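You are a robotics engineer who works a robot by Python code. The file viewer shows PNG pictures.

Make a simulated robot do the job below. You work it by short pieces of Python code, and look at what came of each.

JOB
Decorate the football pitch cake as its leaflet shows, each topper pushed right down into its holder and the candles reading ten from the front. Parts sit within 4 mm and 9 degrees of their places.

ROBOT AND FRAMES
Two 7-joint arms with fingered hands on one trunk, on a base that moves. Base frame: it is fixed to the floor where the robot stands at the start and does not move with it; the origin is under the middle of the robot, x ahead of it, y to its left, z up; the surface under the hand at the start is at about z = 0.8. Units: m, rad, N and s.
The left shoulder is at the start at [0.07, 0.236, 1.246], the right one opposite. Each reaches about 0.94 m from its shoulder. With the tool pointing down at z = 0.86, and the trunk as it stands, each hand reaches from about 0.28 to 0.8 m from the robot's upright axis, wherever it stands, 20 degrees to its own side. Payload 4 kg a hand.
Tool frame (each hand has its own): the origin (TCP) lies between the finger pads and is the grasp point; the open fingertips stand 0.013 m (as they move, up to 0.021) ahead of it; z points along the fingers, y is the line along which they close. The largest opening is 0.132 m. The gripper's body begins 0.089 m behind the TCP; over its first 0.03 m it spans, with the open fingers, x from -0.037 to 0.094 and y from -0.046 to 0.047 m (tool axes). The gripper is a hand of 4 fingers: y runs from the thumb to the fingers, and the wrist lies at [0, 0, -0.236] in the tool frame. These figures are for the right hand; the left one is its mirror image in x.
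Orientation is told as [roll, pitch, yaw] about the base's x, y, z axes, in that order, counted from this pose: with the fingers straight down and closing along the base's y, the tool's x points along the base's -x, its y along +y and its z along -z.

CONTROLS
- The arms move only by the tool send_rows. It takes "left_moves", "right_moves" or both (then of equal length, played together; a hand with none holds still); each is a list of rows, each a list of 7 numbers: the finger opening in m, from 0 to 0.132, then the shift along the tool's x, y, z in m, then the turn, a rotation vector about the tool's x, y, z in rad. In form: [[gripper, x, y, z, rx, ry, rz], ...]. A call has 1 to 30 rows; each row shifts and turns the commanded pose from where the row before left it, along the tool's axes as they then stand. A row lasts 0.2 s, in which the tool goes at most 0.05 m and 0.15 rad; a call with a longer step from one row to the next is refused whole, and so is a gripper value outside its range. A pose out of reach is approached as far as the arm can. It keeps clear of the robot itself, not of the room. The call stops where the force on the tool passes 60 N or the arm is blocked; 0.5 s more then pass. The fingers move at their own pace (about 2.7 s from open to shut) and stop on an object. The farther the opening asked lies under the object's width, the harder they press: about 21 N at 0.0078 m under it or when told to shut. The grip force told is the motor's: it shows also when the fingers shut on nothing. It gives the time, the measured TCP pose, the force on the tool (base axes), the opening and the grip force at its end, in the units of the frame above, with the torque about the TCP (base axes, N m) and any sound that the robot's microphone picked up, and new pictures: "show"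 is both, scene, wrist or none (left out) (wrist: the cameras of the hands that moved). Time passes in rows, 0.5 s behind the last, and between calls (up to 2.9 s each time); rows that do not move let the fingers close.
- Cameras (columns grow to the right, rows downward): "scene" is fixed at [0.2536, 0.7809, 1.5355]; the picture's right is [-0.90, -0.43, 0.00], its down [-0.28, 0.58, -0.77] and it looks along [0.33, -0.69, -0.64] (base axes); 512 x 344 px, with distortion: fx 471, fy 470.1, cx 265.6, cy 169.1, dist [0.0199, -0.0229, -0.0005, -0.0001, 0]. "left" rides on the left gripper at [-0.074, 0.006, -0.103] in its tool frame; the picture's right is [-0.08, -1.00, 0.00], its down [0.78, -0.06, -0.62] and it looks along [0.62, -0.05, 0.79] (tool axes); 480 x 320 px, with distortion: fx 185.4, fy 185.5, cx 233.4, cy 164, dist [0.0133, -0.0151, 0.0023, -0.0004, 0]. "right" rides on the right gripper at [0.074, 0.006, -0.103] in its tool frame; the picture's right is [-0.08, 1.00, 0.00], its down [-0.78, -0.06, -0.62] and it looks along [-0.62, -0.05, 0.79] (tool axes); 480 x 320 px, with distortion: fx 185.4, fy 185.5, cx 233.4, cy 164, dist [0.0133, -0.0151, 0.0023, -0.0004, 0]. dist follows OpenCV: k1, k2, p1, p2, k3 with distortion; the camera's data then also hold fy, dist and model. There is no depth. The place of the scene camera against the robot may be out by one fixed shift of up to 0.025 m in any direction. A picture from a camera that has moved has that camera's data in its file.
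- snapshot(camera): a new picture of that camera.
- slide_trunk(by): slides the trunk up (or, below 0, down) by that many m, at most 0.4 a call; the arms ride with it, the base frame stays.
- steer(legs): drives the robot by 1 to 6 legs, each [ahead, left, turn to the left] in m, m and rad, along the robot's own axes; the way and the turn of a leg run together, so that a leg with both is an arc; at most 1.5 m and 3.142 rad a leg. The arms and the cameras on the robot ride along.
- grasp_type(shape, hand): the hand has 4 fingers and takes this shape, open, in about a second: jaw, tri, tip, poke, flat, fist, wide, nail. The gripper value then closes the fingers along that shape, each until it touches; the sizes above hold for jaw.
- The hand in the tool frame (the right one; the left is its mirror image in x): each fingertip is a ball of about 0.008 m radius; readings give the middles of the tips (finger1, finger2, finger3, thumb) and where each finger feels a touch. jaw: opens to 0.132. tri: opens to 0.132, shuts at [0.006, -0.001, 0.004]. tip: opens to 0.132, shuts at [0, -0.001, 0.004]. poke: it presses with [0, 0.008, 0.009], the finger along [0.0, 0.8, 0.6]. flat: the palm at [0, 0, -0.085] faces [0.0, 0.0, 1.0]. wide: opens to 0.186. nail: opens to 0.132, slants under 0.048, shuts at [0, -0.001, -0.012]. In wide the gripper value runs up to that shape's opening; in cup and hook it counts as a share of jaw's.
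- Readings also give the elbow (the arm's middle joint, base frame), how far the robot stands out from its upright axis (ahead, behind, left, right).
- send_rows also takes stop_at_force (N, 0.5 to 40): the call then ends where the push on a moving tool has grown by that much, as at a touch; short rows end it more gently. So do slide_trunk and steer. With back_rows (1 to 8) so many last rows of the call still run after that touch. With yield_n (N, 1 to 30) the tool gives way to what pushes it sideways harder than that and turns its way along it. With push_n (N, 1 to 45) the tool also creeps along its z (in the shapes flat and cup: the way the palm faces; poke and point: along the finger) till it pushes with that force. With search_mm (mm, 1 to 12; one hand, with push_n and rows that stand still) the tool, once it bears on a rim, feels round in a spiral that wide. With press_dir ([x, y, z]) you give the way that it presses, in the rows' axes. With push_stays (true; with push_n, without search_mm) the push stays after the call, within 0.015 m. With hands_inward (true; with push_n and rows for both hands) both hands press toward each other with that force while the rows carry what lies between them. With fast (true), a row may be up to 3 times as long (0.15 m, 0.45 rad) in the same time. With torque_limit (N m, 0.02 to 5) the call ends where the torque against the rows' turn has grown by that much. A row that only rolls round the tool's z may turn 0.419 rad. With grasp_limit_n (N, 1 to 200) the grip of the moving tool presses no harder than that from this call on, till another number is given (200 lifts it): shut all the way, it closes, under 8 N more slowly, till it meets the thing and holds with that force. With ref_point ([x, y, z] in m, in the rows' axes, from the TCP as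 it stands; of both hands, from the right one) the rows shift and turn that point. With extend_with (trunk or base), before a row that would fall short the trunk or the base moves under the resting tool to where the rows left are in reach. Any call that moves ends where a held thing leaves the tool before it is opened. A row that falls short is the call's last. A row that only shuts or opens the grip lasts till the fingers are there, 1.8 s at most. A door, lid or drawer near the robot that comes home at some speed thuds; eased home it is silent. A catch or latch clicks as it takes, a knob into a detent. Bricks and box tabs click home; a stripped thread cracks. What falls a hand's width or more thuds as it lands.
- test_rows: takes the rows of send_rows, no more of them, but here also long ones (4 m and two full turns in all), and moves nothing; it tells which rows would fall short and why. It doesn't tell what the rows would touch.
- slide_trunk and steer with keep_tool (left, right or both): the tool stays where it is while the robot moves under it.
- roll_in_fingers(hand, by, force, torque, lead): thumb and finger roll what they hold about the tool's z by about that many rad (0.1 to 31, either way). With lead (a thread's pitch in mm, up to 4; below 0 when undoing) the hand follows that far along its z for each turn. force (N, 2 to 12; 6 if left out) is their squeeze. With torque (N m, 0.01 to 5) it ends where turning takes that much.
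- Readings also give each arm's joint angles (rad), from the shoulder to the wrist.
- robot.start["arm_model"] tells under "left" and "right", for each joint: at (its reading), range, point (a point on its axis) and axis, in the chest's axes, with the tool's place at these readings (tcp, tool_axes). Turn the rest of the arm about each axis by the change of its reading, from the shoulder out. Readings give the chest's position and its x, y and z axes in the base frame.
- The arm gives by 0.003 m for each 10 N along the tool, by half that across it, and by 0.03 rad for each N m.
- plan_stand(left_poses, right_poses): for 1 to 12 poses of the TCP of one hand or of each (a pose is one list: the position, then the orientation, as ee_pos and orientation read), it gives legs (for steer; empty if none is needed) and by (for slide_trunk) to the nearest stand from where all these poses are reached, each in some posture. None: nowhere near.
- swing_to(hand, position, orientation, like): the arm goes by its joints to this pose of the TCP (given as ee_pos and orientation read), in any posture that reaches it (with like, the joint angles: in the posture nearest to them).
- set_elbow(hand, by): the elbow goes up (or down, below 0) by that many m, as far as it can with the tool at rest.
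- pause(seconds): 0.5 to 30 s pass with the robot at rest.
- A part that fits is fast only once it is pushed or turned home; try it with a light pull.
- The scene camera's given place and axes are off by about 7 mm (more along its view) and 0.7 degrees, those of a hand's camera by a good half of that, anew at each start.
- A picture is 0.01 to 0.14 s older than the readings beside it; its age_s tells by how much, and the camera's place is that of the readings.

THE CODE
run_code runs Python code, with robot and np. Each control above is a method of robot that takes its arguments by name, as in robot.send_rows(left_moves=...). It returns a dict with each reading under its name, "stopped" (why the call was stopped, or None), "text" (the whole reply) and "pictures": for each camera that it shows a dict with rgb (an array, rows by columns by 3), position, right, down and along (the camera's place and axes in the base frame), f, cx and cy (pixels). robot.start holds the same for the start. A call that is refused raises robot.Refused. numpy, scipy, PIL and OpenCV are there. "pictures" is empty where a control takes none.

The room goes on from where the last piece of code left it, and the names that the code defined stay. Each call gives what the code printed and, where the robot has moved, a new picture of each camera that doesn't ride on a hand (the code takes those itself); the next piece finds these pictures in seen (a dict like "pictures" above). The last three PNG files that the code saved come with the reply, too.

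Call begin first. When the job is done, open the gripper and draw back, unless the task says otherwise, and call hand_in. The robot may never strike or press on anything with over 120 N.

Request:
begin()

```text
The code runs in /workdir/runs/start0.
clock: 0.0
left_ee_pos: [0.4127, 0.3095, 1.0609]
left_orientation: [-0.001, -0.001, -0.001]
left_ft_force: [0.8, 0.2, -0.1]
left_wrist_torque: [-0.01, -0.02, -0.03]
left_finger_gap: 0.1318
left_grip_force: 0.0
left_shape: jaw
left_fingertips: [[-0.0227, 0.0745, 0.0053], [0.0003, 0.0733, 0.0053], [0.0229, 0.0738, 0.0054], [-0.0001, -0.0761, 0.0042]]
left_joint angles: [-0.363, 2.351, 0.452, 2.248, -1.045, 0.515, -1.997]
left_elbow: [0.1862, 0.4735, 1.4717]
right_ee_pos: [0.4696, -0.117, 1.1136]
right_orientation: [0.0, 0.001, 0.0]
right_ft_force: [0.2, 0.7, -0.3]
right_wrist_torque: [-0.01, -0.02, -0.02]
right_finger_gap: 0.1317
right_grip_force: 0.1
right_shape: jaw
right_fingertips: [[0.0233, 0.0735, 0.005], [-0.0001, 0.0742, 0.0049], [-0.0233, 0.0747, 0.0055], [0.0, -0.0749, 0.0029]]
right_joint angles: [2.201, 0.503, -1.806, 1.92, -1.461, 0.539, 1.381]
right_elbow: [0.332, -0.3731, 1.4267]
trunk travel left (down, up): [-0.725, 0.215]
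robot x, y, heading: [0.0024, -0.0003, -0.003]
stands out: [0.519, 0.288, 0.556, 0.445]
chest position: [0.0036, 0.0012, 1.2458]
chest axes: [[1.0, 0.0, -0.003], [0.0, 1.0, -0.0007], [0.003, 0.0007, 1.0]]
at 0 s; pictures: scene
```

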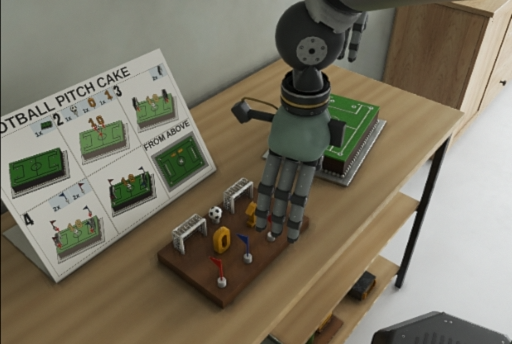

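```python
from PIL import Image
import cv2
print(robot.start.keys())
def save(p,name,scale=2):
    im=Image.fromarray(p['rgb']); im=im.resize((im.width*scale,im.height*scale),Image.LANCZOS); im.save(name)
P={}
for c in ['scene','left','right']:
    r=robot.snapshot(camera=c)
    p=r['pictures'][c]; P[c]=p
    print(c,{k:v for k,v in p.items() if k!='rgb'})
    save(p,c+'.png',3 if c=='scene' else 2)
print(r['text'])
print(robot.start['arm_model'])
```

```text
dict_keys(['stopped', 'text', 'clock', 'left_ee_pos', 'left_orientation', 'left_ft_force', 'left_wrist_torque', 'left_finger_gap', 'left_grip_force', 'left_shape', 'left_fingertips', 'left_joint angles', 'left_elbow', 'right_ee_pos', 'right_orientation', 'right_ft_force', 'right_wrist_torque', 'right_finger_gap', 'right_grip_force', 'right_shape', 'right_fingertips', 'right_joint angles', 'right_elbow', 'trunk travel left (down, up)', 'robot x, y, heading', 'stands out', 'chest position', 'chest axes', 'pictures', 'arm_model'])
scene {'position': array([0.2536, 0.7809, 1.5355]), 'right': array([-0.9024, -0.4309,  0.    ]), 'down': array([-0.2765,  0.579 , -0.767 ]), 'along': array([ 0.3305, -0.6922, -0.6416]), 'f': 471.0, 'cx': 265.6, 'cy': 169.1, 'fy': 470.1, 'dist': array([ 0.0199, -0.0229, -0.0005, -0.0001,  0.    ]), 'model': 'radial', 'age_s': 0.08}
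left {'position': array([0.4862, 0.3165, 1.1635]), 'right': array([ 7.770e-02, -9.969e-01,  6.000e-04]), 'down': array([-0.7839, -0.0607,  0.6179]), 'along': array([-0.616 , -0.0485, -0.7862]), 'f': 185.4, 'cx': 233.4, 'cy': 164.0, 'fy': 185.5, 'dist': array([ 0.0133, -0.0151,  0.0023, -0.0004,  0.    ]), 'model': 'radial', 'age_s': 0.066}
right {'position': array([ 0.3968, -0.1133,  1.2152]), 'right': array([ 7.680e-02,  9.971e-01, -6.000e-04]), 'down': array([ 0.7855, -0.0601,  0.6159]), 'along': array([ 0.614 , -0.0478, -0.7879]), 'f': 185.4, 'cx': 233.4, 'cy': 164.0, 'fy': 185.5, 'dist': array([ 0.0133, -0.0151,  0.0023, -0.0004,  0.    ]), 'model': 'radial', 'age_s': 0.075}
taken
{'left': {'at': [-0.36268, 2.35148, 0.45274, 2.24868, -1.04598, 0.5154, -1.99718], 'range': [[-1.15192, 2.96706], [-0.40143, 2.56563], [-2.56563, 2.56563], [0.03491, 2.51327], [-1.46608, 1.46608], [-2.00713, 2.00713], [-3.00197, 3.00197]], 'point': [[0.0662, 0.1614, 0.0006], [0.0662, 0.2347, 0.0006], [0.092, 0.3086, 0.0693], [0.1821, 0.4716, 0.2288], [0.3709, 0.291, 0.123], [0.4064, 0.3071, 0.0549], [0.4067, 0.3071, -0.0001]], 'axis': [[0.0, -1.0, -0.0007], [0.9361, 0.0002, -0.3519], [-0.2476, -0.71, -0.6593], [0.1847, 0.6334, -0.7515], [-0.7894, -0.3599, -0.4973], [-0.4141, 0.9102, -0.0014], [-0.0053, -0.0009, 1.0]], 'slides': [False, False, False, False, False, False, False], 'tcp': [0.4077, 0.3073, -0.1814], 'tool_axes': [[-1.0, -0.0007, -0.0053], [-0.0007, 1.0, 0.0009], [0.0053, 0.0009, -1.0]]}, 'right': {'at': [2.20156, 0.50318, -1.80642, 1.91934, -1.46049, 0.53983, 1.3809], 'range': [[-1.15192, 2.96706], [-0.40143, 2.56563], [-2.56563, 2.56563], [0.03491, 2.51327], [-1.46608, 1.46608], [-2.00713, 2.00713], [-3.00197, 3.00197]], 'point': [[0.0662, -0.1631, 0.0004], [0.0662, -0.2364, 0.0003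], [0.1398, -0.2866, 0.0544], [0.3276, -0.3772, 0.1833], [0.4223, -0.1119, 0.1737], [0.4622, -0.1194, 0.1065], [0.4625, -0.1194, 0.0515]], 'axis': [[0.0, -1.0, -0.0007], [0.5923, 0.0006, -0.8057], [0.7059, -0.4825, 0.5185], [-0.4852, 0.2039, 0.8503], [0.8397, -0.1626, 0.5182], [0.189, 0.982, 0.0019], [0.0052, 0.0009, -1.0]], 'slides': [False, False, False, False, False, False, False], 'tcp': [0.4635, -0.1192, -0.1298], 'tool_axes': [[-1.0, 0.0002, -0.0052], [0.0002, 1.0, 0.0009], [0.0052, 0.0009, -1.0]]}}
at 0 s; pictures: scene.png, left.png, right.png
```

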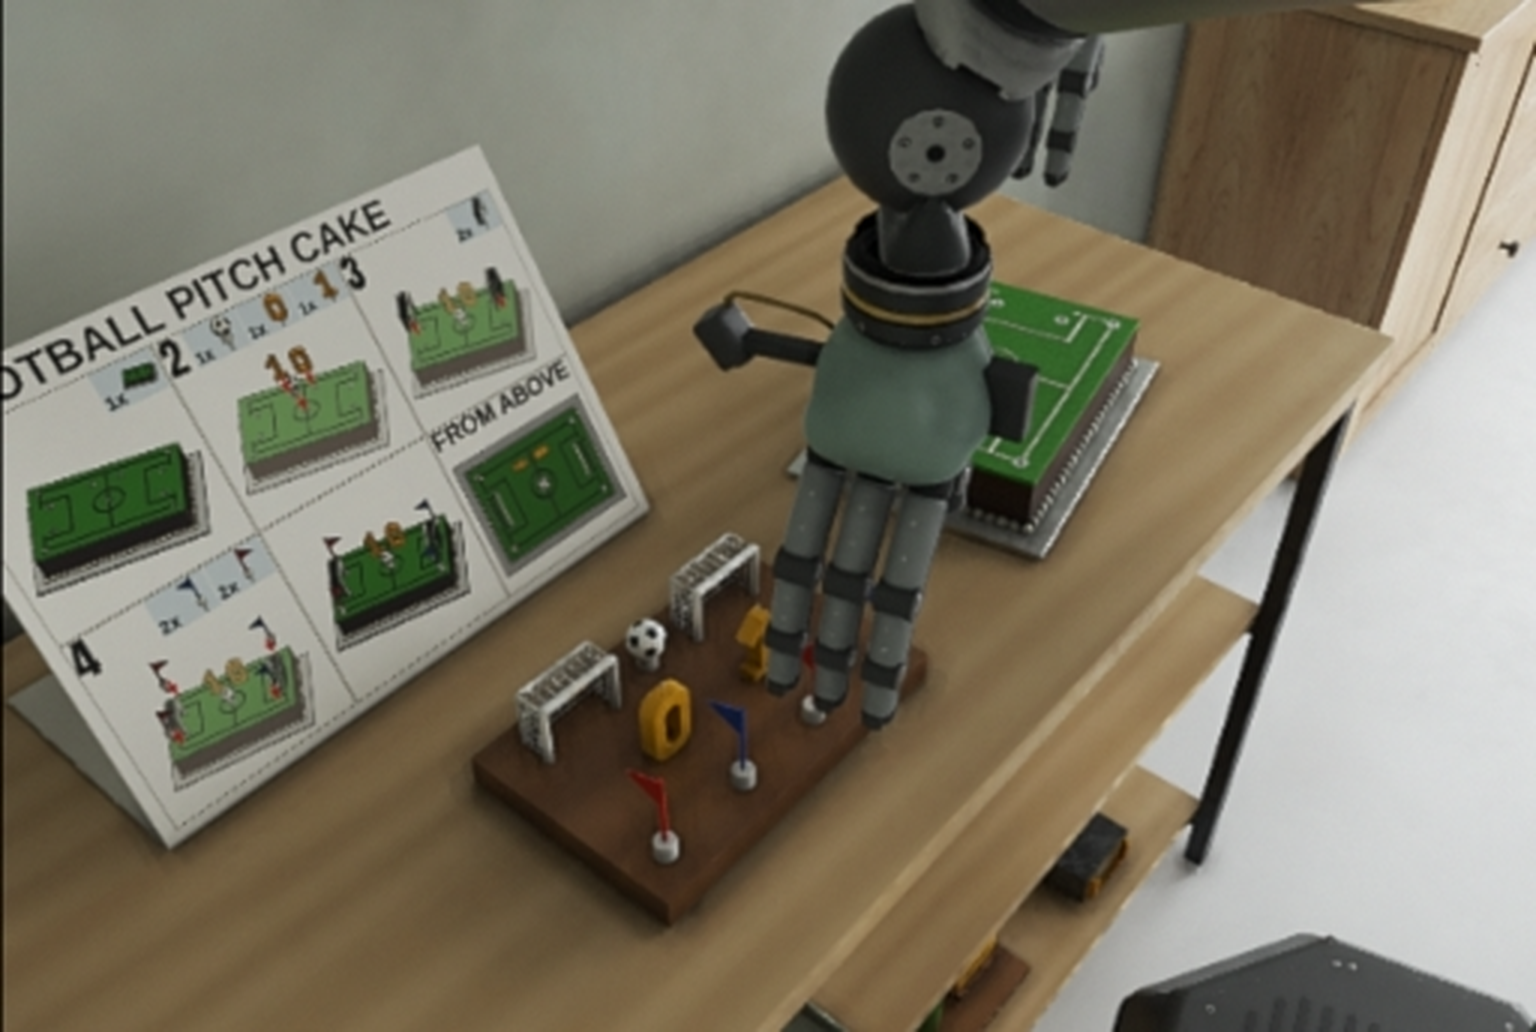

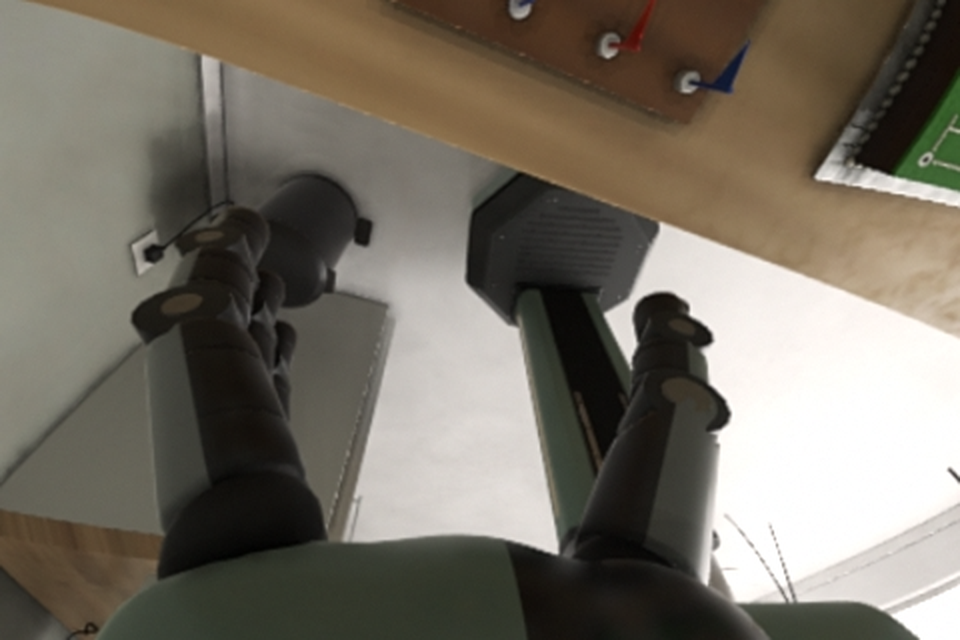

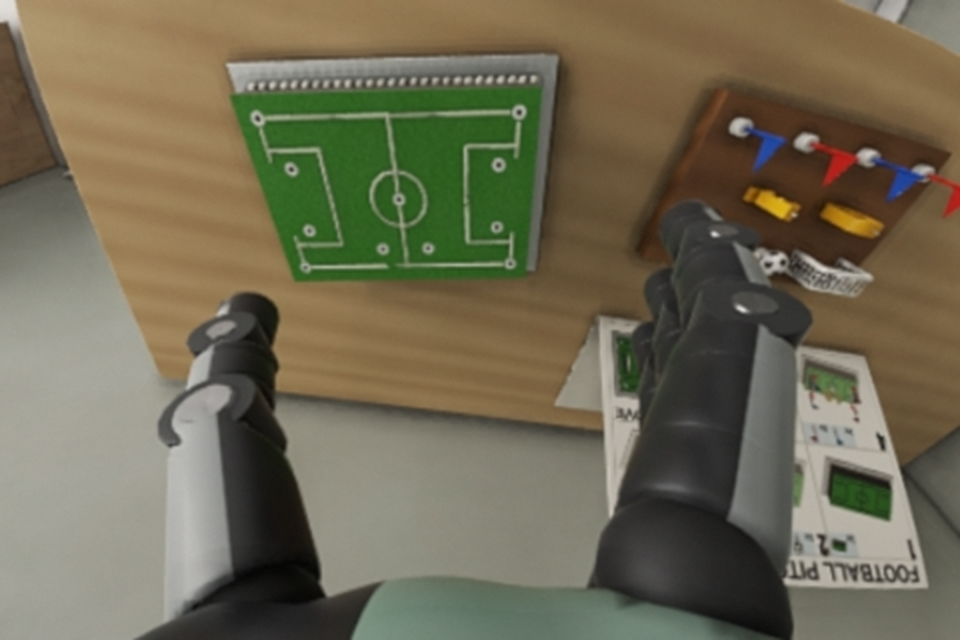

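```python
from scipy.spatial.transform import Rotation as Rot
def K_of(p): return np.array([[p['f'],0,p['cx']],[0,p['fy'],p['cy']],[0,0,1.]])
def Rc(p): return np.stack([p['right'],p['down'],p['along']],1)
def ray(p,u,v):
    n=cv2.undistortPoints(np.array([[[u,v]]],float),K_of(p),np.array(p['dist']))[0,0]
    d=Rc(p)@np.array([n[0],n[1],1.]); return d/np.linalg.norm(d)
def onz(p,u,v,z):
    d=ray(p,u,v); o=np.array(p['position']); return o+d*(z-o[2])/d[2]
def proj(p,X):
    X=np.atleast_2d(X).astype(float); c=(X-p['position'])@Rc(p)
    uv,_=cv2.projectPoints(c,np.zeros(3),np.zeros(3),K_of(p),np.array(p['dist'])); return uv[:,0]
def tri(obs):
    A=np.zeros((3,3));b=np.zeros(3)
    for p,u,v in obs:
        d=ray(p,u,v);M=np.eye(3)-np.outer(d,d);A+=M;b+=M@p['position']
    X=np.linalg.solve(A,b)
    return X,[np.round(proj(p,X)[0]-[u,v],1) for p,u,v in obs]
np.set_printoptions(precision=4,suppress=True,linewidth=160)
S,L,R=P['scene'],P['left'],P['right']
print('corner holder near-left',tri([(S,1020/3,462/3),(R,519/2,112/2),(L,927/2,159/2)]))
print('corner holder near-right',tri([(S,1113/3,324/3),(R,258/2,118/2)]))
print('flag blue2',tri([(S,742/3,770/3),(R,868/2,158/2),(L,519/2,8/2)]))
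print('flag red',tri([(S,812/3,706/3),(R,806/2,142/2),(L,610/2,45/2)]))
print('flag blue1',tri([(R,741/2,127/2),(L,688/2,82/2)]))
print('ball',tri([(S,646/3,637/3),(R,772/2,262/2)]))
print('leaflet tl', tri([(S,172/3,846/3),(R,865/2,355/2)]))
print('leaflet br', tri([(S,648/3,512/3),(R,598/2,318/2)]))
for u,v in [(519,112),(258,118),(306,267),(510,263),(398,199)]:
    print(onz(R,u/2,v/2,0.86))
for u,v in [(810,1010),(1390,342),(990,195),(570,330)]:
    print(onz(S,u/3,v/3,0.8))
```

```text
corner holder near-left (array([ 0.4541, -0.0688,  0.854 ]), [array([5.5, 4.5]), array([2.5, 3. ]), array([10.3, -4.7])])
corner holder near-right (array([ 0.4462, -0.2883,  0.8654]), [array([4.3, 0.7]), array([3.7, 7.1])])
flag blue2 (array([0.5175, 0.2775, 0.8333]), [array([7. , 4.9]), array([3.6, 1.7]), array([  5.2, -12.1])])
flag red (array([0.5013, 0.2088, 0.8315]), [array([6.6, 4.7]), array([3. , 2.4]), array([ 6.3, -9.5])])
flag blue1 (array([0.4774, 0.1421, 0.8203]), [array([ 1.3, -2.8]), array([ 2. , -3.4])])
ball (array([0.6291, 0.2123, 0.847 ]), [array([4.2, 3.3]), array([-0.3,  4.9])])
leaflet tl (array([0.8276, 0.4621, 0.8032]), [array([3.9, 4.1]), array([0.1, 3.4])])
leaflet br (array([0.7299, 0.0473, 0.797 ]), [array([2.6, 2.6]), array([-0. ,  3.1])])
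[ 0.4485 -0.0737  0.86  ]
[ 0.4359 -0.2929  0.86  ]
[ 0.5772 -0.3009  0.86  ]
[ 0.5892 -0.082   0.86  ]
[ 0.5125 -0.1884  0.86  ]
[0.4335 0.3867 0.8   ]
[ 0.2337 -0.4717  0.8   ]
[ 0.6718 -0.5888  0.8   ]
[ 0.9414 -0.1576  0.8   ]
at 0 s; pictures: none, as the robot has not moved
```

```python
R0=np.diag([-1.,1,-1])
def o2R(o): return Rot.from_euler('xyz',o).as_matrix()@R0
def R2o(Rm): return Rot.from_matrix(Rm@R0.T).as_euler('xyz')
ST={'r':robot.start}
GR={'left':0.132,'right':0.132}
def upd(r):
    if 'right_ee_pos' in r: ST['r']=r
    return r
def pose(h):
    r=ST['r']; return np.array(r[h+'_ee_pos']),o2R(r[h+'_orientation'])
def mkrows(p0,Ra,p1,Rb,g,step=0.03,astep=0.1,nmin=1):
    rv=Rot.from_matrix(Ra.T@Rb).as_rotvec(); d=np.array(p1)-p0
    n=max(nmin,int(np.ceil(np.linalg.norm(d)/step)),int(np.ceil(np.linalg.norm(rv)/astep)))
    rows=[];Rk=Ra.copy()
    for i in range(n):
        rows.append([g]+list(Rk.T@d/n)+list(rv/n)); Rk=Rk@Rot.from_rotvec(rv/n).as_matrix()
    return [[float(x) for x in r] for r in rows]
def brief(r,h):
    print(h,'t',r['clock'],'pos',np.round(r[h+'_ee_pos'],4),'ori',np.round(r[h+'_orientation'],3),'F',r[h+'_ft_force'],'gap',r[h+'_finger_gap'],'gf',r[h+'_grip_force'],'stop',r['stopped'])
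def move(h,p1,o=None,g=None,step=0.03,astep=0.1,quiet=False,**kw):
    p0,Ra=pose(h)
    Rb=Ra if o is None else (o2R(o) if np.ndim(o)==1 else np.array(o))
    if g is not None: GR[h]=g
    rows=mkrows(p0,Ra,p1,Rb,GR[h],step,astep)
    for i in range(0,len(rows),30):
        r=upd(robot.send_rows(**{h+'_moves':rows[i:i+30]},**kw))
        if r['stopped']: break
    if not quiet or r['stopped']: brief(r,h)
    return r
def test(h,p1,o):
    p0,Ra=pose(h)
    rows=mkrows(p0,Ra,p1,o2R(o) if np.ndim(o)==1 else o,GR[h],0.08,0.2)
    return robot.test_rows(**{h+'_moves':rows})['text']
print(test('left',[0.2,0.5,1.06],[0,0,0.5]))
print(test('right',[0.62,0.22,1.05],[0,0,0.]))
print(test('right',[0.62,0.35,0.87],[0,0,0.]))
```

```text
every row is in reach
left fingertips at the last pose, as now bent (base frame): [[0.184, 0.574, 1.056], [0.164, 0.563, 1.056], [0.144, 0.552, 1.056], [0.236, 0.431, 1.057]]
right hand would fall short: row 4, 5 (row 4: the arm would meet the robot's body; short by 0.037 m and 0.0 rad; no clear posture reaches the last pose from here; it does with the base 0.071 m ahead and 0.071 to the left and the trunk moved by 0.15; it does with the tool turned by [0.524, 0.0, 0.0] rad about the base axes; with extend_with the robot looks for a place from which the rows are in reach)
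right fingertips at the last pose, as now bent (base frame): [[0.597, 0.293, 1.045], [0.62, 0.293, 1.045], [0.643, 0.293, 1.045], [0.62, 0.144, 1.046]]
right hand would fall short: row 5, 6, 7 (row 5: joint 2 at its end (1 is at the shoulder); short by 0.079 m and 0.0 rad; no clear posture reaches the last pose from here; it does with the base 0.212 m ahead and 0.212 to the left; with extend_with the robot looks for a place from which the rows are in reach)
right fingertips at the last pose, as now bent (base frame): [[0.597, 0.422, 0.865], [0.62, 0.422, 0.865], [0.643, 0.422, 0.865], [0.62, 0.273, 0.866]]
at 0 s; pictures: scene
```

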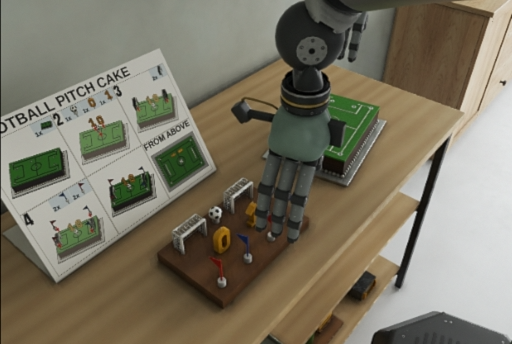

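```python
for n,u,v in [('bin',310,295),('bin',360,230),('bin',310,180),('base',468,285),('base',470,208),('base',520,175),('base',658,225),('base',515,325),('skirt',228,60),('skirt',228,200),('panel',392,305)]:
    print(n,onz(L,u/2,v/2,0.0),onz(L,u/2,v/2,0.25))
print('edge',onz(L,0,0,0.8),onz(L,260,86,0.8),onz(L,479,168,0.8))
print('leg',onz(S,1195/3,862/3,0))
poses=[]
for x,y in [(0.52,0.35),(0.66,0.3),(0.48,0.14),(0.44,-0.29),(0.58,-0.3),(0.59,-0.08)]:
    poses.append([x,y,0.87,0,0,0]); 
for x,y in [(0.66,0.3),(0.44,-0.29),(0.58,-0.3)]:
    poses.append([x,y,0.9,0,0,1.57])
print(robot.plan_stand(right_poses=poses[:6])['text'])
print(robot.plan_stand(right_poses=poses)['text'])
```

```text
bin [-0.3141  0.8386  0.    ] [-0.1421  0.7264  0.25  ]
bin [-0.042   0.6282  0.    ] [0.0715 0.5612 0.25  ]
bin [0.1079 0.7632 0.    ] [0.1892 0.6672 0.25  ]
base [-0.2256  0.2559  0.    ] [-0.0727  0.2689  0.25  ]
base [0.0597 0.2723 0.    ] [0.1514 0.2818 0.25  ]
base [0.172  0.1304 0.    ] [0.2395 0.1704 0.25  ]
base [ 0.0513 -0.3459  0.    ] [ 0.1448 -0.2036  0.25  ]
base [-0.3955  0.0553  0.    ] [-0.2061  0.1114  0.25  ]
skirt [0.3958 0.9187 0.    ] [0.4152 0.7893 0.25  ]
skirt [0.0267 1.0298 0.    ] [0.1254 0.8766 0.25  ]
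panel [-0.3363  0.537   0.    ] [-0.1596  0.4896  0.25  ]
edge [0.4972 0.6787 0.8   ] [0.3907 0.2588 0.8   ] [ 0.2403 -0.3453  0.8   ]
leg [ 0.267  -0.4488  0.    ]
legs: [[0.075, 0.225, 0.0], [0.0, 0.0, 0.262]]
by: 0.0
legs: [[0.075, 0.225, 0.0], [0.0, 0.0, 0.262]]
by: 0.0
at 0 s; pictures: scene
```

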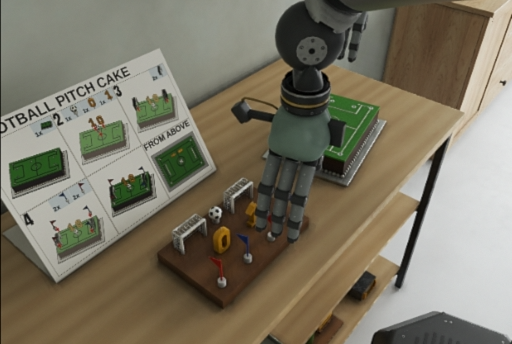

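```python
def testpath(h,wps):
    p0,Ra=pose(h); rows=[]
    for p1,o in wps:
        Rb=o2R(o) if np.ndim(o)==1 else o
        rows+=mkrows(p0,Ra,p1,Rb,GR[h],0.1,0.3); p0,Ra=np.array(p1,float),Rb
    return robot.test_rows(**{h+'_moves':rows})['text']
print(testpath('left',[([0.2,0.48,1.06],[0,0,0.]),([0.15,0.45,0.68],[0,0,0.])]))
print(testpath('left',[([0.2,0.48,1.06],[0,0,0.5]),([0.15,0.45,0.68],[0,0,0.5])]))
```

```text
left hand would fall short: row 4, 5, 6, 7 (row 4: joint 4, 5 at its end (1 is at the shoulder); short by 0.082 m and 0.0 rad; another posture of the arm reaches the last pose; with extend_with the robot looks for a place from which the rows are in reach)
left fingertips at the last pose, as now bent (base frame): [[0.173, 0.523, 0.676], [0.15, 0.523, 0.676], [0.127, 0.523, 0.676], [0.15, 0.373, 0.677]]
left hand would fall short: row 4, 5, 6, 7 (row 4: joint 4, 5 at its end (1 is at the shoulder); short by 0.081 m and 0.0 rad; another posture of the arm reaches the last pose; with extend_with the robot looks for a place from which the rows are in reach)
left fingertips at the last pose, as now bent (base frame): [[0.134, 0.524, 0.676], [0.114, 0.513, 0.676], [0.094, 0.502, 0.676], [0.186, 0.382, 0.677]]
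at 0 s; pictures: scene
```

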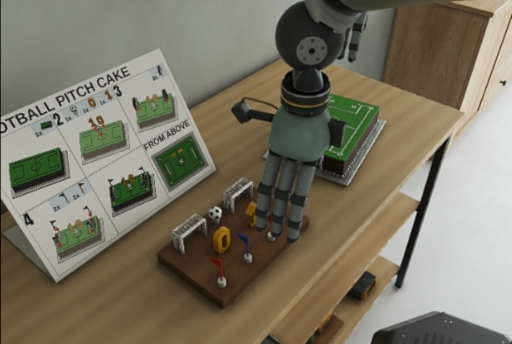

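```python
r=move('left',[0.45,0.31,1.08],[0,0,1.45])
r=move('left',[0.50,0.31,1.08],[0,0,2.9])
def snap(c,name=None,scale=3,rot=False):
    r=robot.snapshot(camera=c); p=r['pictures'][c]
    if c!='scene':
        p['tcp']=pose(c)[0].copy(); p['Rt']=pose(c)[1].copy()
    if name:
        im=Image.fromarray(p['rgb']); im=im.resize((im.width*scale,im.height*scale),Image.BICUBIC)
        if rot: im=im.rotate(180)
        im.save(name)
    return p
p=snap('left','left.png',3,True)
```

```text
left t 3.5 pos [0.4524 0.3098 1.0794] ori [ 0.002 -0.002  1.45 ] F [-0.2, 0.1, -0.2] gap 0.1318 gf 0.1 stop None
left t 7.5 pos [0.4988 0.3076 1.0817] ori [ 0.001 -0.003  2.902] F [0.2, 0.3, -0.4] gap 0.1318 gf 0.0 stop None
at 8 s; pictures: scene, left.png
```

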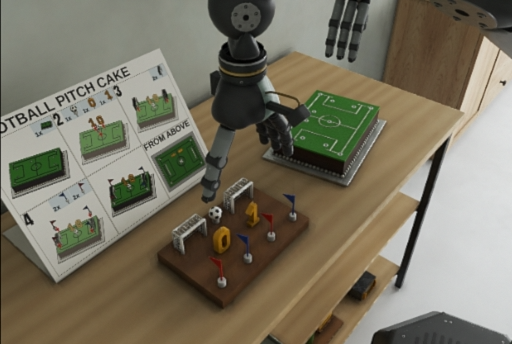

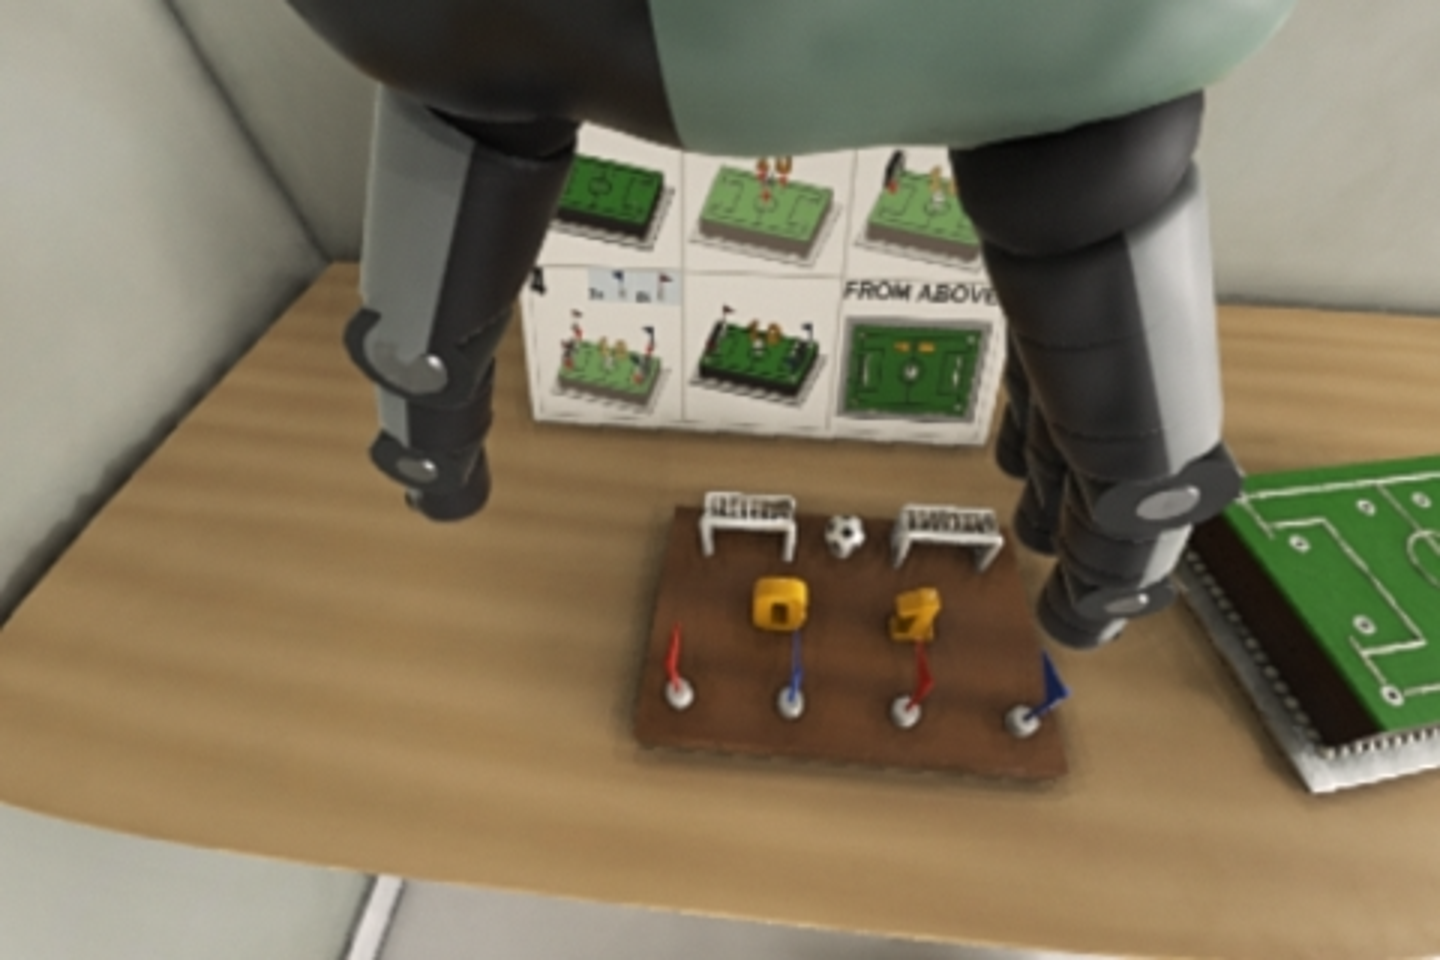

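```python
def ur(x,y,s=3): return (480-x/s-0.5, 320-y/s-0.5)   # rotated, scaled picture -> pixel
def us(x,y,s=3): return (x/s-0.5,y/s-0.5)
L1=p
BL=tri([(L1,*ur(535,421)),(R,*us(865,355,2))]);BR=tri([(L1,*ur(986,444)),(R,*us(598,318,2))])
print(BL,BR)
print(onz(L1,*ur(535,421),0.8),onz(L1,*ur(986,444),0.8))
TR=tri([(S,*us(478,147)),(S,*us(478,147))]) if False else None
print('mid',tri([(L1,*ur(684,270)),(S,*us(256,532))]),tri([(L1,*ur(844,276)),(S,*us(425,437))]))
print('4',tri([(L1,*ur(538,281)),(R,*us(882,441,2))]), tri([(S,*us(88,658)),(R,*us(882,441,2))]))
print('2',tri([(S,*us(175,358)),(R,*us(824,545,2))]))
```

```text
(array([0.8095, 0.4527, 0.7996]), [array([0.2, 1.2]), array([-0.2, -1.1])]) (array([0.7149, 0.0441, 0.7963]), [array([0.1, 0.7]), array([-0. , -0.7])])
[0.8044 0.4518 0.8   ] [0.7097 0.0476 0.8   ]
mid (array([0.8873, 0.2922, 0.9028]), [array([-1.1,  4.5]), array([1.9, 5.7])]) (array([0.8609, 0.1474, 0.8953]), [array([-1.5,  3.5]), array([0.9, 4.3])])
4 (array([0.8703, 0.4236, 0.9066]), [array([0.3, 1.4]), array([-0.5, -1.3])]) (array([0.8861, 0.4298, 0.9135]), [array([3.8, 5. ]), array([0.4, 4.1])])
2 (array([0.9195, 0.2826, 1.03  ]), [array([2.6, 5.2]), array([0.7, 4.8])])
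at 8 s; pictures: none, as the robot has not moved
```

```python
CAMT={'left':np.array([-0.074,0.006,-0.103]),'right':np.array([0.074,0.006,-0.103])}
def lookpose(h,T,dist,az,el,off=25):
    # view direction: azimuth az (rad), el deg below horizontal; target 'off' deg from tool z
    e=np.radians(el); d=np.array([np.cos(az)*np.cos(e),np.sin(az)*np.cos(e),-np.sin(e)])
    e2=np.radians(el+off); z=np.array([np.cos(az)*np.cos(e2),np.sin(az)*np.cos(e2),-np.sin(e2)])
    f=np.array([np.cos(az)*np.sin(e2),np.sin(az)*np.sin(e2),np.cos(e2)])
    x=f if h=='left' else -f
    Rm=np.stack([x,np.cross(z,x),z],1)
    c=np.array(T)-d*dist
    return c-Rm@CAMT[h],Rm
LB=np.array([0.807,0.452,0.8]); Lu=np.array([-0.228,-0.974,0]); Lv=np.array([0.974*0.52,-0.228*0.52,0.854]); Ln=np.cross(Lu,Lv)
print(Ln)
def lf(a,b): return LB+Lu*a+Lv*b
for a,b in [(0.07,0.065),(0.21,0.065),(0.345,0.065),(0.21,0.19),(0.345,0.19)]:
    p1,Rm=lookpose('left',lf(a,b),0.185,-0.23,40,27)
    print(p1,R2o(Rm),'clear',(p1-LB)@Ln, test('left',p1,Rm)[:200])
```

```text
[-0.8318  0.1947  0.5203]
[0.7929 0.3896 0.9085] [0.     0.4014 2.9116] clear 0.05608222406775619 left hand would fall short: row 5 (row 5: joint 1, 2 at its end (1 is at the shoulder); short by 0.073 m and 0.07 rad; another posture of the arm reaches the last pose; with extend_with the robot look
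[0.7609 0.2532 0.9085] [0.     0.4014 2.9116] clear 0.056082224067756245 left hand would fall short: row 4 (row 4: joint 1, 2 at its end (1 is at the shoulder); short by 0.081 m and 0.105 rad; another posture of the arm reaches the last pose; with extend_with the robot loo
[0.7302 0.1217 0.9085] [0.     0.4014 2.9116] clear 0.05608222406775618 left hand would fall short: row 3, 4, 5 (row 3: joint 1, 2 at its end (1 is at the shoulder); short by 0.007 m and 0.0 rad; another posture of the arm reaches the last pose; with extend_with the robot
[0.8242 0.2384 1.0153] [0.     0.4014 2.9116] clear 0.0560822240677562 left hand would fall short: row 4, 5 (row 4: joint 1, 2 at its end (1 is at the shoulder); short by 0.069 m and 0.07 rad; another posture of the arm reaches the last pose; with extend_with the robot l
[0.7935 0.1069 1.0153] [0.     0.4014 2.9116] clear 0.05608222406775615 left hand would fall short: row 3, 4, 5 (row 3: joint 1, 2 at its end (1 is at the shoulder); short by 0.042 m and 0.035 rad; another posture of the arm reaches the last pose; with extend_with the rob
at 8 s; pictures: scene
```

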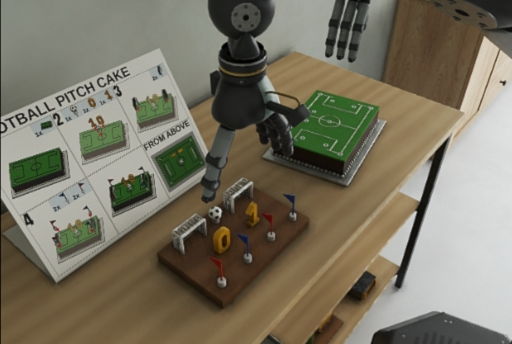

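```python
from scipy.optimize import least_squares
AM=robot.start['arm_model']
def fk(h,q,chest=None,full=False):
    m=AM[h]; Rm=np.eye(3); t=np.zeros(3); pts=[]
    for i in range(7):
        a=np.array(m['axis'][i]);a=a/np.linalg.norm(a); pt=np.array(m['point'][i])
        pts.append(Rm@pt+t)
        Ri=Rot.from_rotvec(a*(q[i]-m['at'][i])).as_matrix()
        t=t+Rm@(pt-Ri@pt); Rm=Rm@Ri
    if chest is None: chest=(np.array(ST['r']['chest position']),np.array(ST['r']['chest axes']).T)
    c,C=chest
    P_=c+C@(Rm@np.array(m['tcp'])+t); RR=C@Rm@np.array(m['tool_axes']).T
    if full: return P_,RR,[c+C@x for x in pts]
    return P_,RR
def qnow(h): return np.array(ST['r'][h+'_joint angles'])
for h in ['left','right']:
    a,b=fk(h,qnow(h)); print(a-pose(h)[0],R2o(b),qnow(h))
def ik(h,p1,Rm,q0,chest=None,w=0.02):
    rg=np.array(AM[h]['range']); mid=rg.mean(1); half=(rg[:,1]-rg[:,0])/2
    def f(q):
        a,b=fk(h,q,chest); return np.r_[(a-p1)*10,Rot.from_matrix(b@Rm.T).as_rotvec()*2,w*((q-mid)/half)**3]
    s=least_squares(f,np.clip(q0,rg[:,0]+1e-3,rg[:,1]-1e-3),bounds=(rg[:,0],rg[:,1]))
    a,b,pts=fk(h,s.x,chest,True)
    return s.x,np.linalg.norm(a-p1),np.min(np.minimum(s.x-rg[:,0],rg[:,1]-s.x)),pts[3]
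def iks(h,p1,Rm,chest=None,n=12):
    rg=np.array(AM[h]['range']); rs=np.random.RandomState(0); out=[]
    for i in range(n):
        q,e,mg,el=ik(h,np.array(p1),Rm,rs.uniform(rg[:,0],rg[:,1]),chest)
        if e<0.003 and not any(np.abs(q-o[0]).max()<0.2 for o in out): out.append((q,mg,el))
    for o in out: print(np.round(o[0],2),'margin %.2f'%o[1],'elbow',np.round(o[2],2))
    return out
p1,Rm=lookpose('left',lf(0.21,0.065),0.185,-0.23,40,27)
iks('left',p1,Rm);print()
iks('left',*pose('left'));print()
iks('left',[0.15,0.45,0.68],o2R([0,0,0]));print()
iks('right',*pose('right'));
```

```text
[-0.0035 -0.0003  0.0026] [-0.0006  0.0026  2.9019] [-0.621  2.396  0.696  1.911 -1.223  0.559  0.726]
[-0.0025 -0.0014  0.001 ] [-0.     -0.0001 -0.0006] [ 2.201  0.503 -1.806  1.92  -1.461  0.541  1.382]
[ 1.56  0.54 -1.73  1.04 -1.04 -0.04  0.28] margin 0.43 elbow [0.38 0.39 1.24]
[ 1.77 -0.3   2.22  1.09  0.92  0.08  2.04] margin 0.10 elbow [0.41 0.16 1.29]
[ 0.82  0.04  0.25  1.11 -0.85 -1.55 -1.17] margin 0.44 elbow [0.35 0.26 1.03]

[-0.58  2.45  0.6   1.91 -1.13  0.59  0.74] margin 0.12 elbow [0.25 0.44 1.46]
[ 2.54 -0.36  2.47  1.94  0.84  0.68  1.49] margin 0.04 elbow [0.28 0.13 1.51]
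[ 2.44  0.78 -2.34  1.88 -1.31  0.53  0.69] margin 0.16 elbow [0.26 0.46 1.43]

[-0.16  1.64 -1.12  2.11 -0.32 -0.45 -2.97] margin 0.04 elbow [0.08 0.58 1.24]
[ 0.2  -0.4   1.76  2.06 -1.14 -1.71  0.97] margin 0.00 elbow [0.13 0.13 0.92]
at 8 s; pictures: none, as the robot has not moved
```

```python
r=upd(robot.swing_to(hand='left',position=[0.55,0.33,1.08],orientation=[0,0.3,2.91],like=[2.1,0.7,-2.1,1.7,-1.2,0.3,0.5]))
print(r['text'])
for a,b in [(0.07,0.065),(0.21,0.065),(0.345,0.065),(0.21,0.19),(0.345,0.19)]:
    p1,Rm=lookpose('left',lf(a,b),0.185,-0.23,40,27)
    print(p1, test('left',p1,Rm)[:200])
```

```text
clock: 14.4
left_ee_pos: [0.5493, 0.3301, 1.0808]
left_orientation: [0.006, 0.296, 2.911]
left_ft_force: [-0.6, -0.8, -0.5]
left_wrist_torque: [0.0, 0.0, 0.04]
left_finger_gap: 0.1319
left_grip_force: 0.0
left_shape: jaw
left_fingertips: [[-0.0227, 0.0745, 0.0053], [0.0003, 0.0733, 0.0053], [0.0229, 0.0738, 0.0054], [-0.0001, -0.0761, 0.0042]]
left_joint angles: [2.358, 1.023, -2.168, 1.937, -1.274, 0.222, 0.651]
left_elbow: [0.2274, 0.5205, 1.3794]
right_ee_pos: [0.4693, -0.1167, 1.1137]
right_orientation: [-0.002, 0.001, 0.0]
right_ft_force: [-0.5, -0.2, -0.1]
right_wrist_torque: [-0.02, -0.02, 0.0]
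right_finger_gap: 0.1317
right_grip_force: 0.0
right_shape: jaw
right_fingertips: [[0.0233, 0.0735, 0.005], [-0.0001, 0.0742, 0.0049], [-0.0233, 0.0747, 0.0055], [0.0, -0.0749, 0.0029]]
right_joint angles: [2.203, 0.503, -1.805, 1.92, -1.463, 0.543, 1.381]
right_elbow: [0.3315, -0.3766, 1.4269]
trunk travel left (down, up): [-0.725, 0.215]
robot x, y, heading: [0.0024, -0.0003, -0.003]
stands out: [0.582, 0.288, 0.601, 0.444]
chest position: [0.0043, 0.0017, 1.2449]
chest axes: [[1.0, 0.0, -0.0032], [0.0, 1.0, -0.0008], [0.0032, 0.0008, 1.0]]
[0.7929 0.3896 0.9085] every row is in reach
left fingertips at the last pose, as now bent (base frame): [[0.759, 0.323, 0.895], [0.779, 0.318, 0.904], [0.8, 0.313, 0.913], [0.813, 0.464, 0.906]]
[0.7609 0.2532 0.9085] every row is in reach
left fingertips at the last pose, as now bent (base frame): [[0.727, 0.186, 0.894], [0.748, 0.181, 0.903], [0.768, 0.177, 0.912], [0.781, 0.328, 0.905]]
[0.7302 0.1217 0.9085] every row is in reach
left fingertips at the last pose, as now bent (base frame): [[0.696, 0.055, 0.894], [0.717, 0.05, 0.903], [0.738, 0.045, 0.912], [0.751, 0.196, 0.904]]
[0.8242 0.2384 1.0153] every row is in reach
left fingertips at the last pose, as now bent (base frame): [[0.79, 0.171, 1.001], [0.81, 0.166, 1.01], [0.831, 0.161, 1.019], [0.844, 0.312, 1.012]]
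[0.7935 0.1069 1.0153] every row is in reach
left fingertips at the last pose, as now bent (base frame): [[0.759, 0.04, 1.001], [0.78, 0.035, 1.01], [0.8, 0.03, 1.019], [0.813, 0.181, 1.012]]
at 14 s; pictures: scene
```

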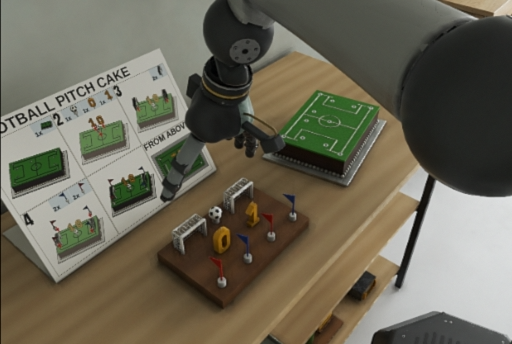

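```python
def rectify(p,O,U,V,w,h,res=0.0002,name=None):
    # orthographic re-projection on the plane O+a*U+b*V, a in [-w/2,w/2], b up
    a=np.arange(-w/2,w/2,res); b=np.arange(h/2,-h/2,-res)
    A,B=np.meshgrid(a,b); X=O+A[...,None]*U+B[...,None]*V
    uv=proj(p,X.reshape(-1,3)).reshape(len(b),len(a),2).astype(np.float32)
    im=cv2.remap(p['rgb'],uv[...,0],uv[...,1],cv2.INTER_CUBIC)
    if name: Image.fromarray(im).save(name)
    return im
LP={}
p1,Rm=lookpose('left',lf(0.21,0.19),0.24,-0.23,40,27); move('left',p1,Rm)
for i,(a,b) in enumerate([(0.07,0.065),(0.21,0.065),(0.345,0.065)]):
    p1,Rm=lookpose('left',lf(a,b),0.18,-0.23,40,27)
    r=move('left',p1,Rm)
    if r['stopped']: break
    LP[i]=snap('left'); rectify(LP[i],lf(a,b),Lu,Lv,0.17,0.15,0.00017,'lf%d.png'%i)
```

```text
left t 16.8 pos [0.7833 0.2463 1.0518] ori [-0.006  0.403  2.908] F [0.6, 0.5, -0.4] gap 0.1319 gf 0.0 stop None
left t 18.8 pos [0.7983 0.3916 0.905 ] ori [0.002 0.404 2.909] F [0.1, -0.4, -0.2] gap 0.1319 gf 0.0 stop None
left t 20.4 pos [0.7668 0.2507 0.9042] ori [-0.001  0.404  2.919] F [-0.2, 0.5, 0.0] gap 0.1319 gf 0.1 stop None
left t 22.5 pos [0.734  0.1218 0.9063] ori [-0.002  0.404  2.908] F [-0.1, 0.1, -0.9] gap 0.1319 gf 0.1 stop None
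at 23 s; pictures: scene, lf0.png, lf1.png, lf2.png
```

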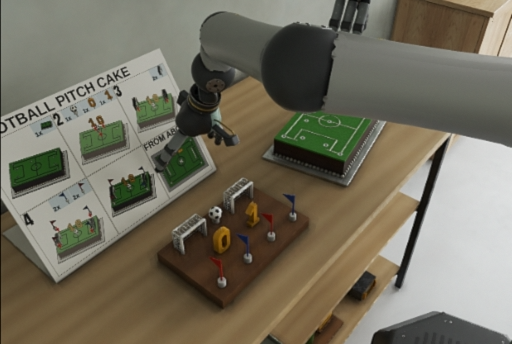

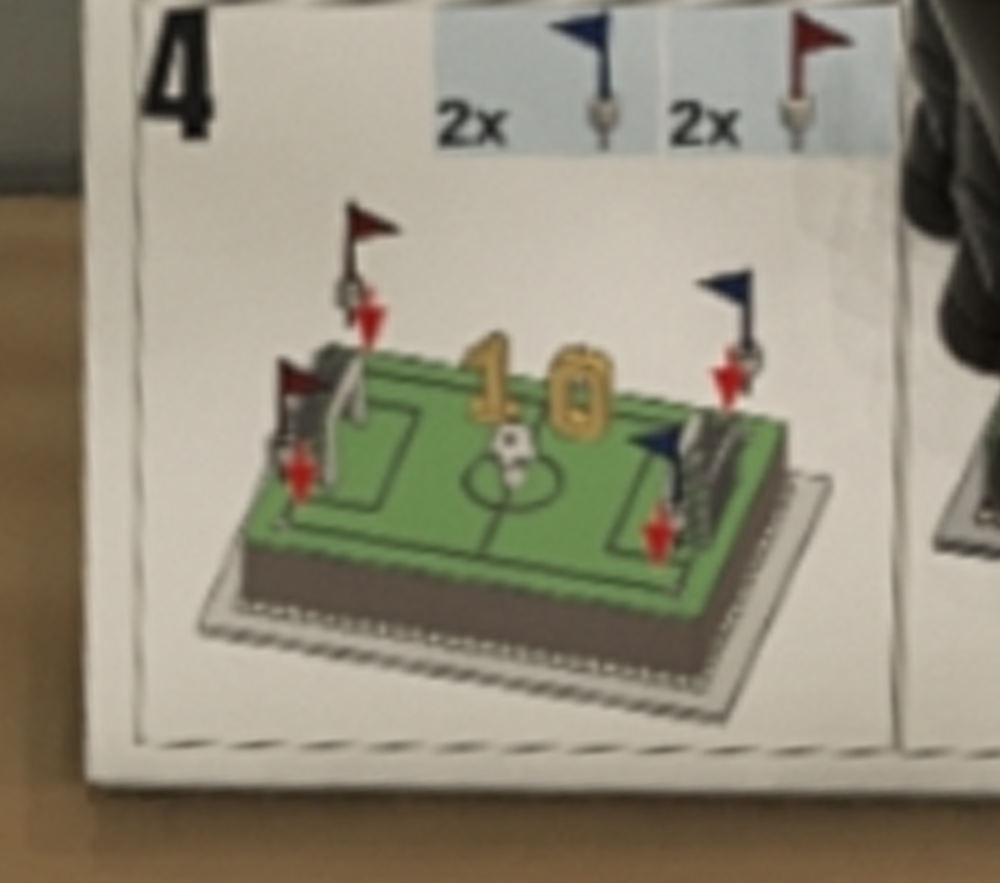

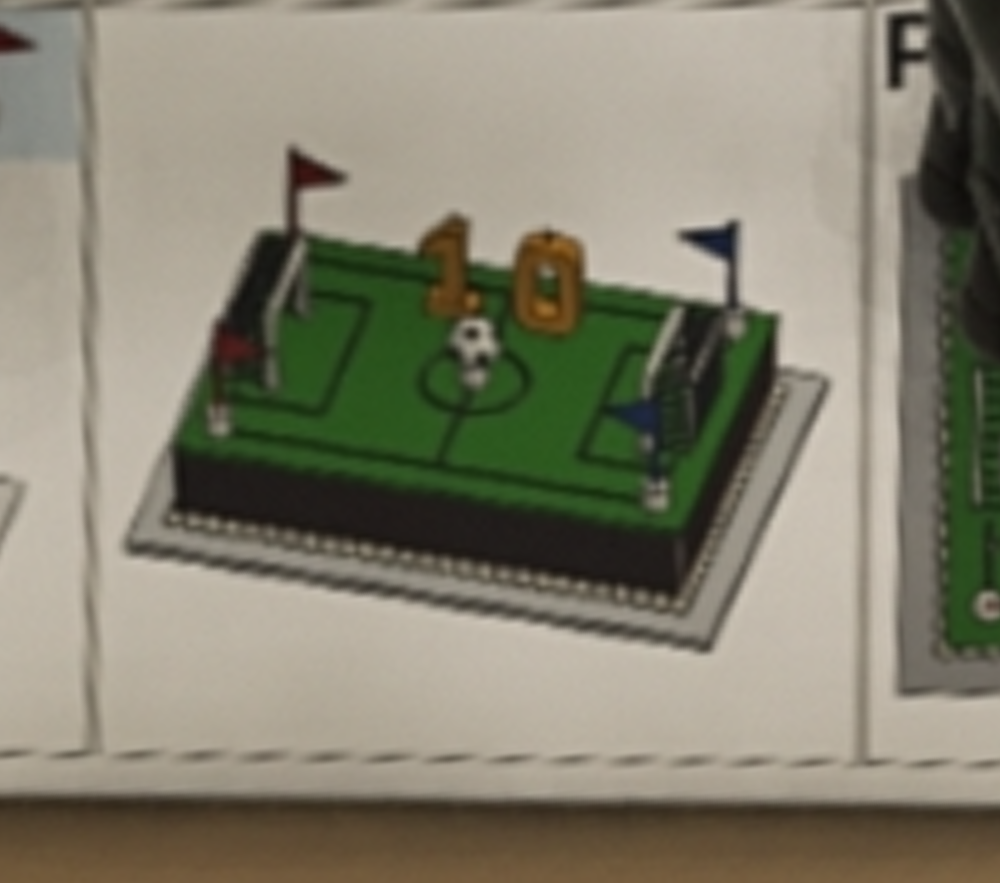

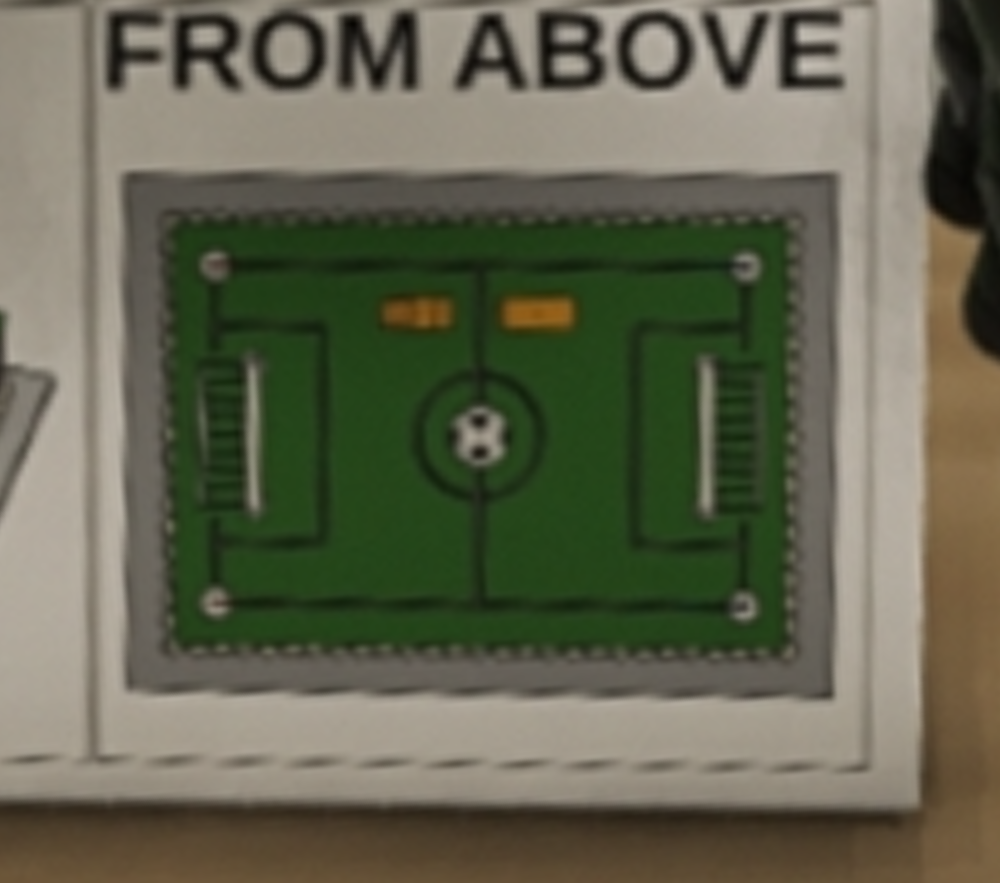

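```python
for i,(a,b) in enumerate([(0.345,0.2),(0.21,0.2),(0.07,0.2)]):
    p1,Rm=lookpose('left',lf(a,b),0.185,-0.23,40,27)
    r=move('left',p1,Rm)
    if r['stopped']: break
    LP[3+i]=snap('left'); rectify(LP[3+i],lf(a,b),Lu,Lv,0.18,0.18,0.0002,'lf%d.png'%i)
```

```text
left t 24.5 pos [0.8006 0.1049 1.0223] ori [-0.002  0.4    2.909] F [0.0, 0.1, -0.6] gap 0.1319 gf 0.0 stop None
left t 26.0 pos [0.8257 0.2381 1.0238] ori [0.004 0.398 2.914] F [0.7, 0.1, -0.2] gap 0.1319 gf 0.0 stop None
left t 27.6 pos [0.8447 0.3123 1.0253] ori [0.    0.401 2.914] F [-0.1, 0.0, 0.8] gap 0.1319 gf 0.0 stop None
at 28 s; pictures: scene, lf0.png, lf1.png, lf2.png
```

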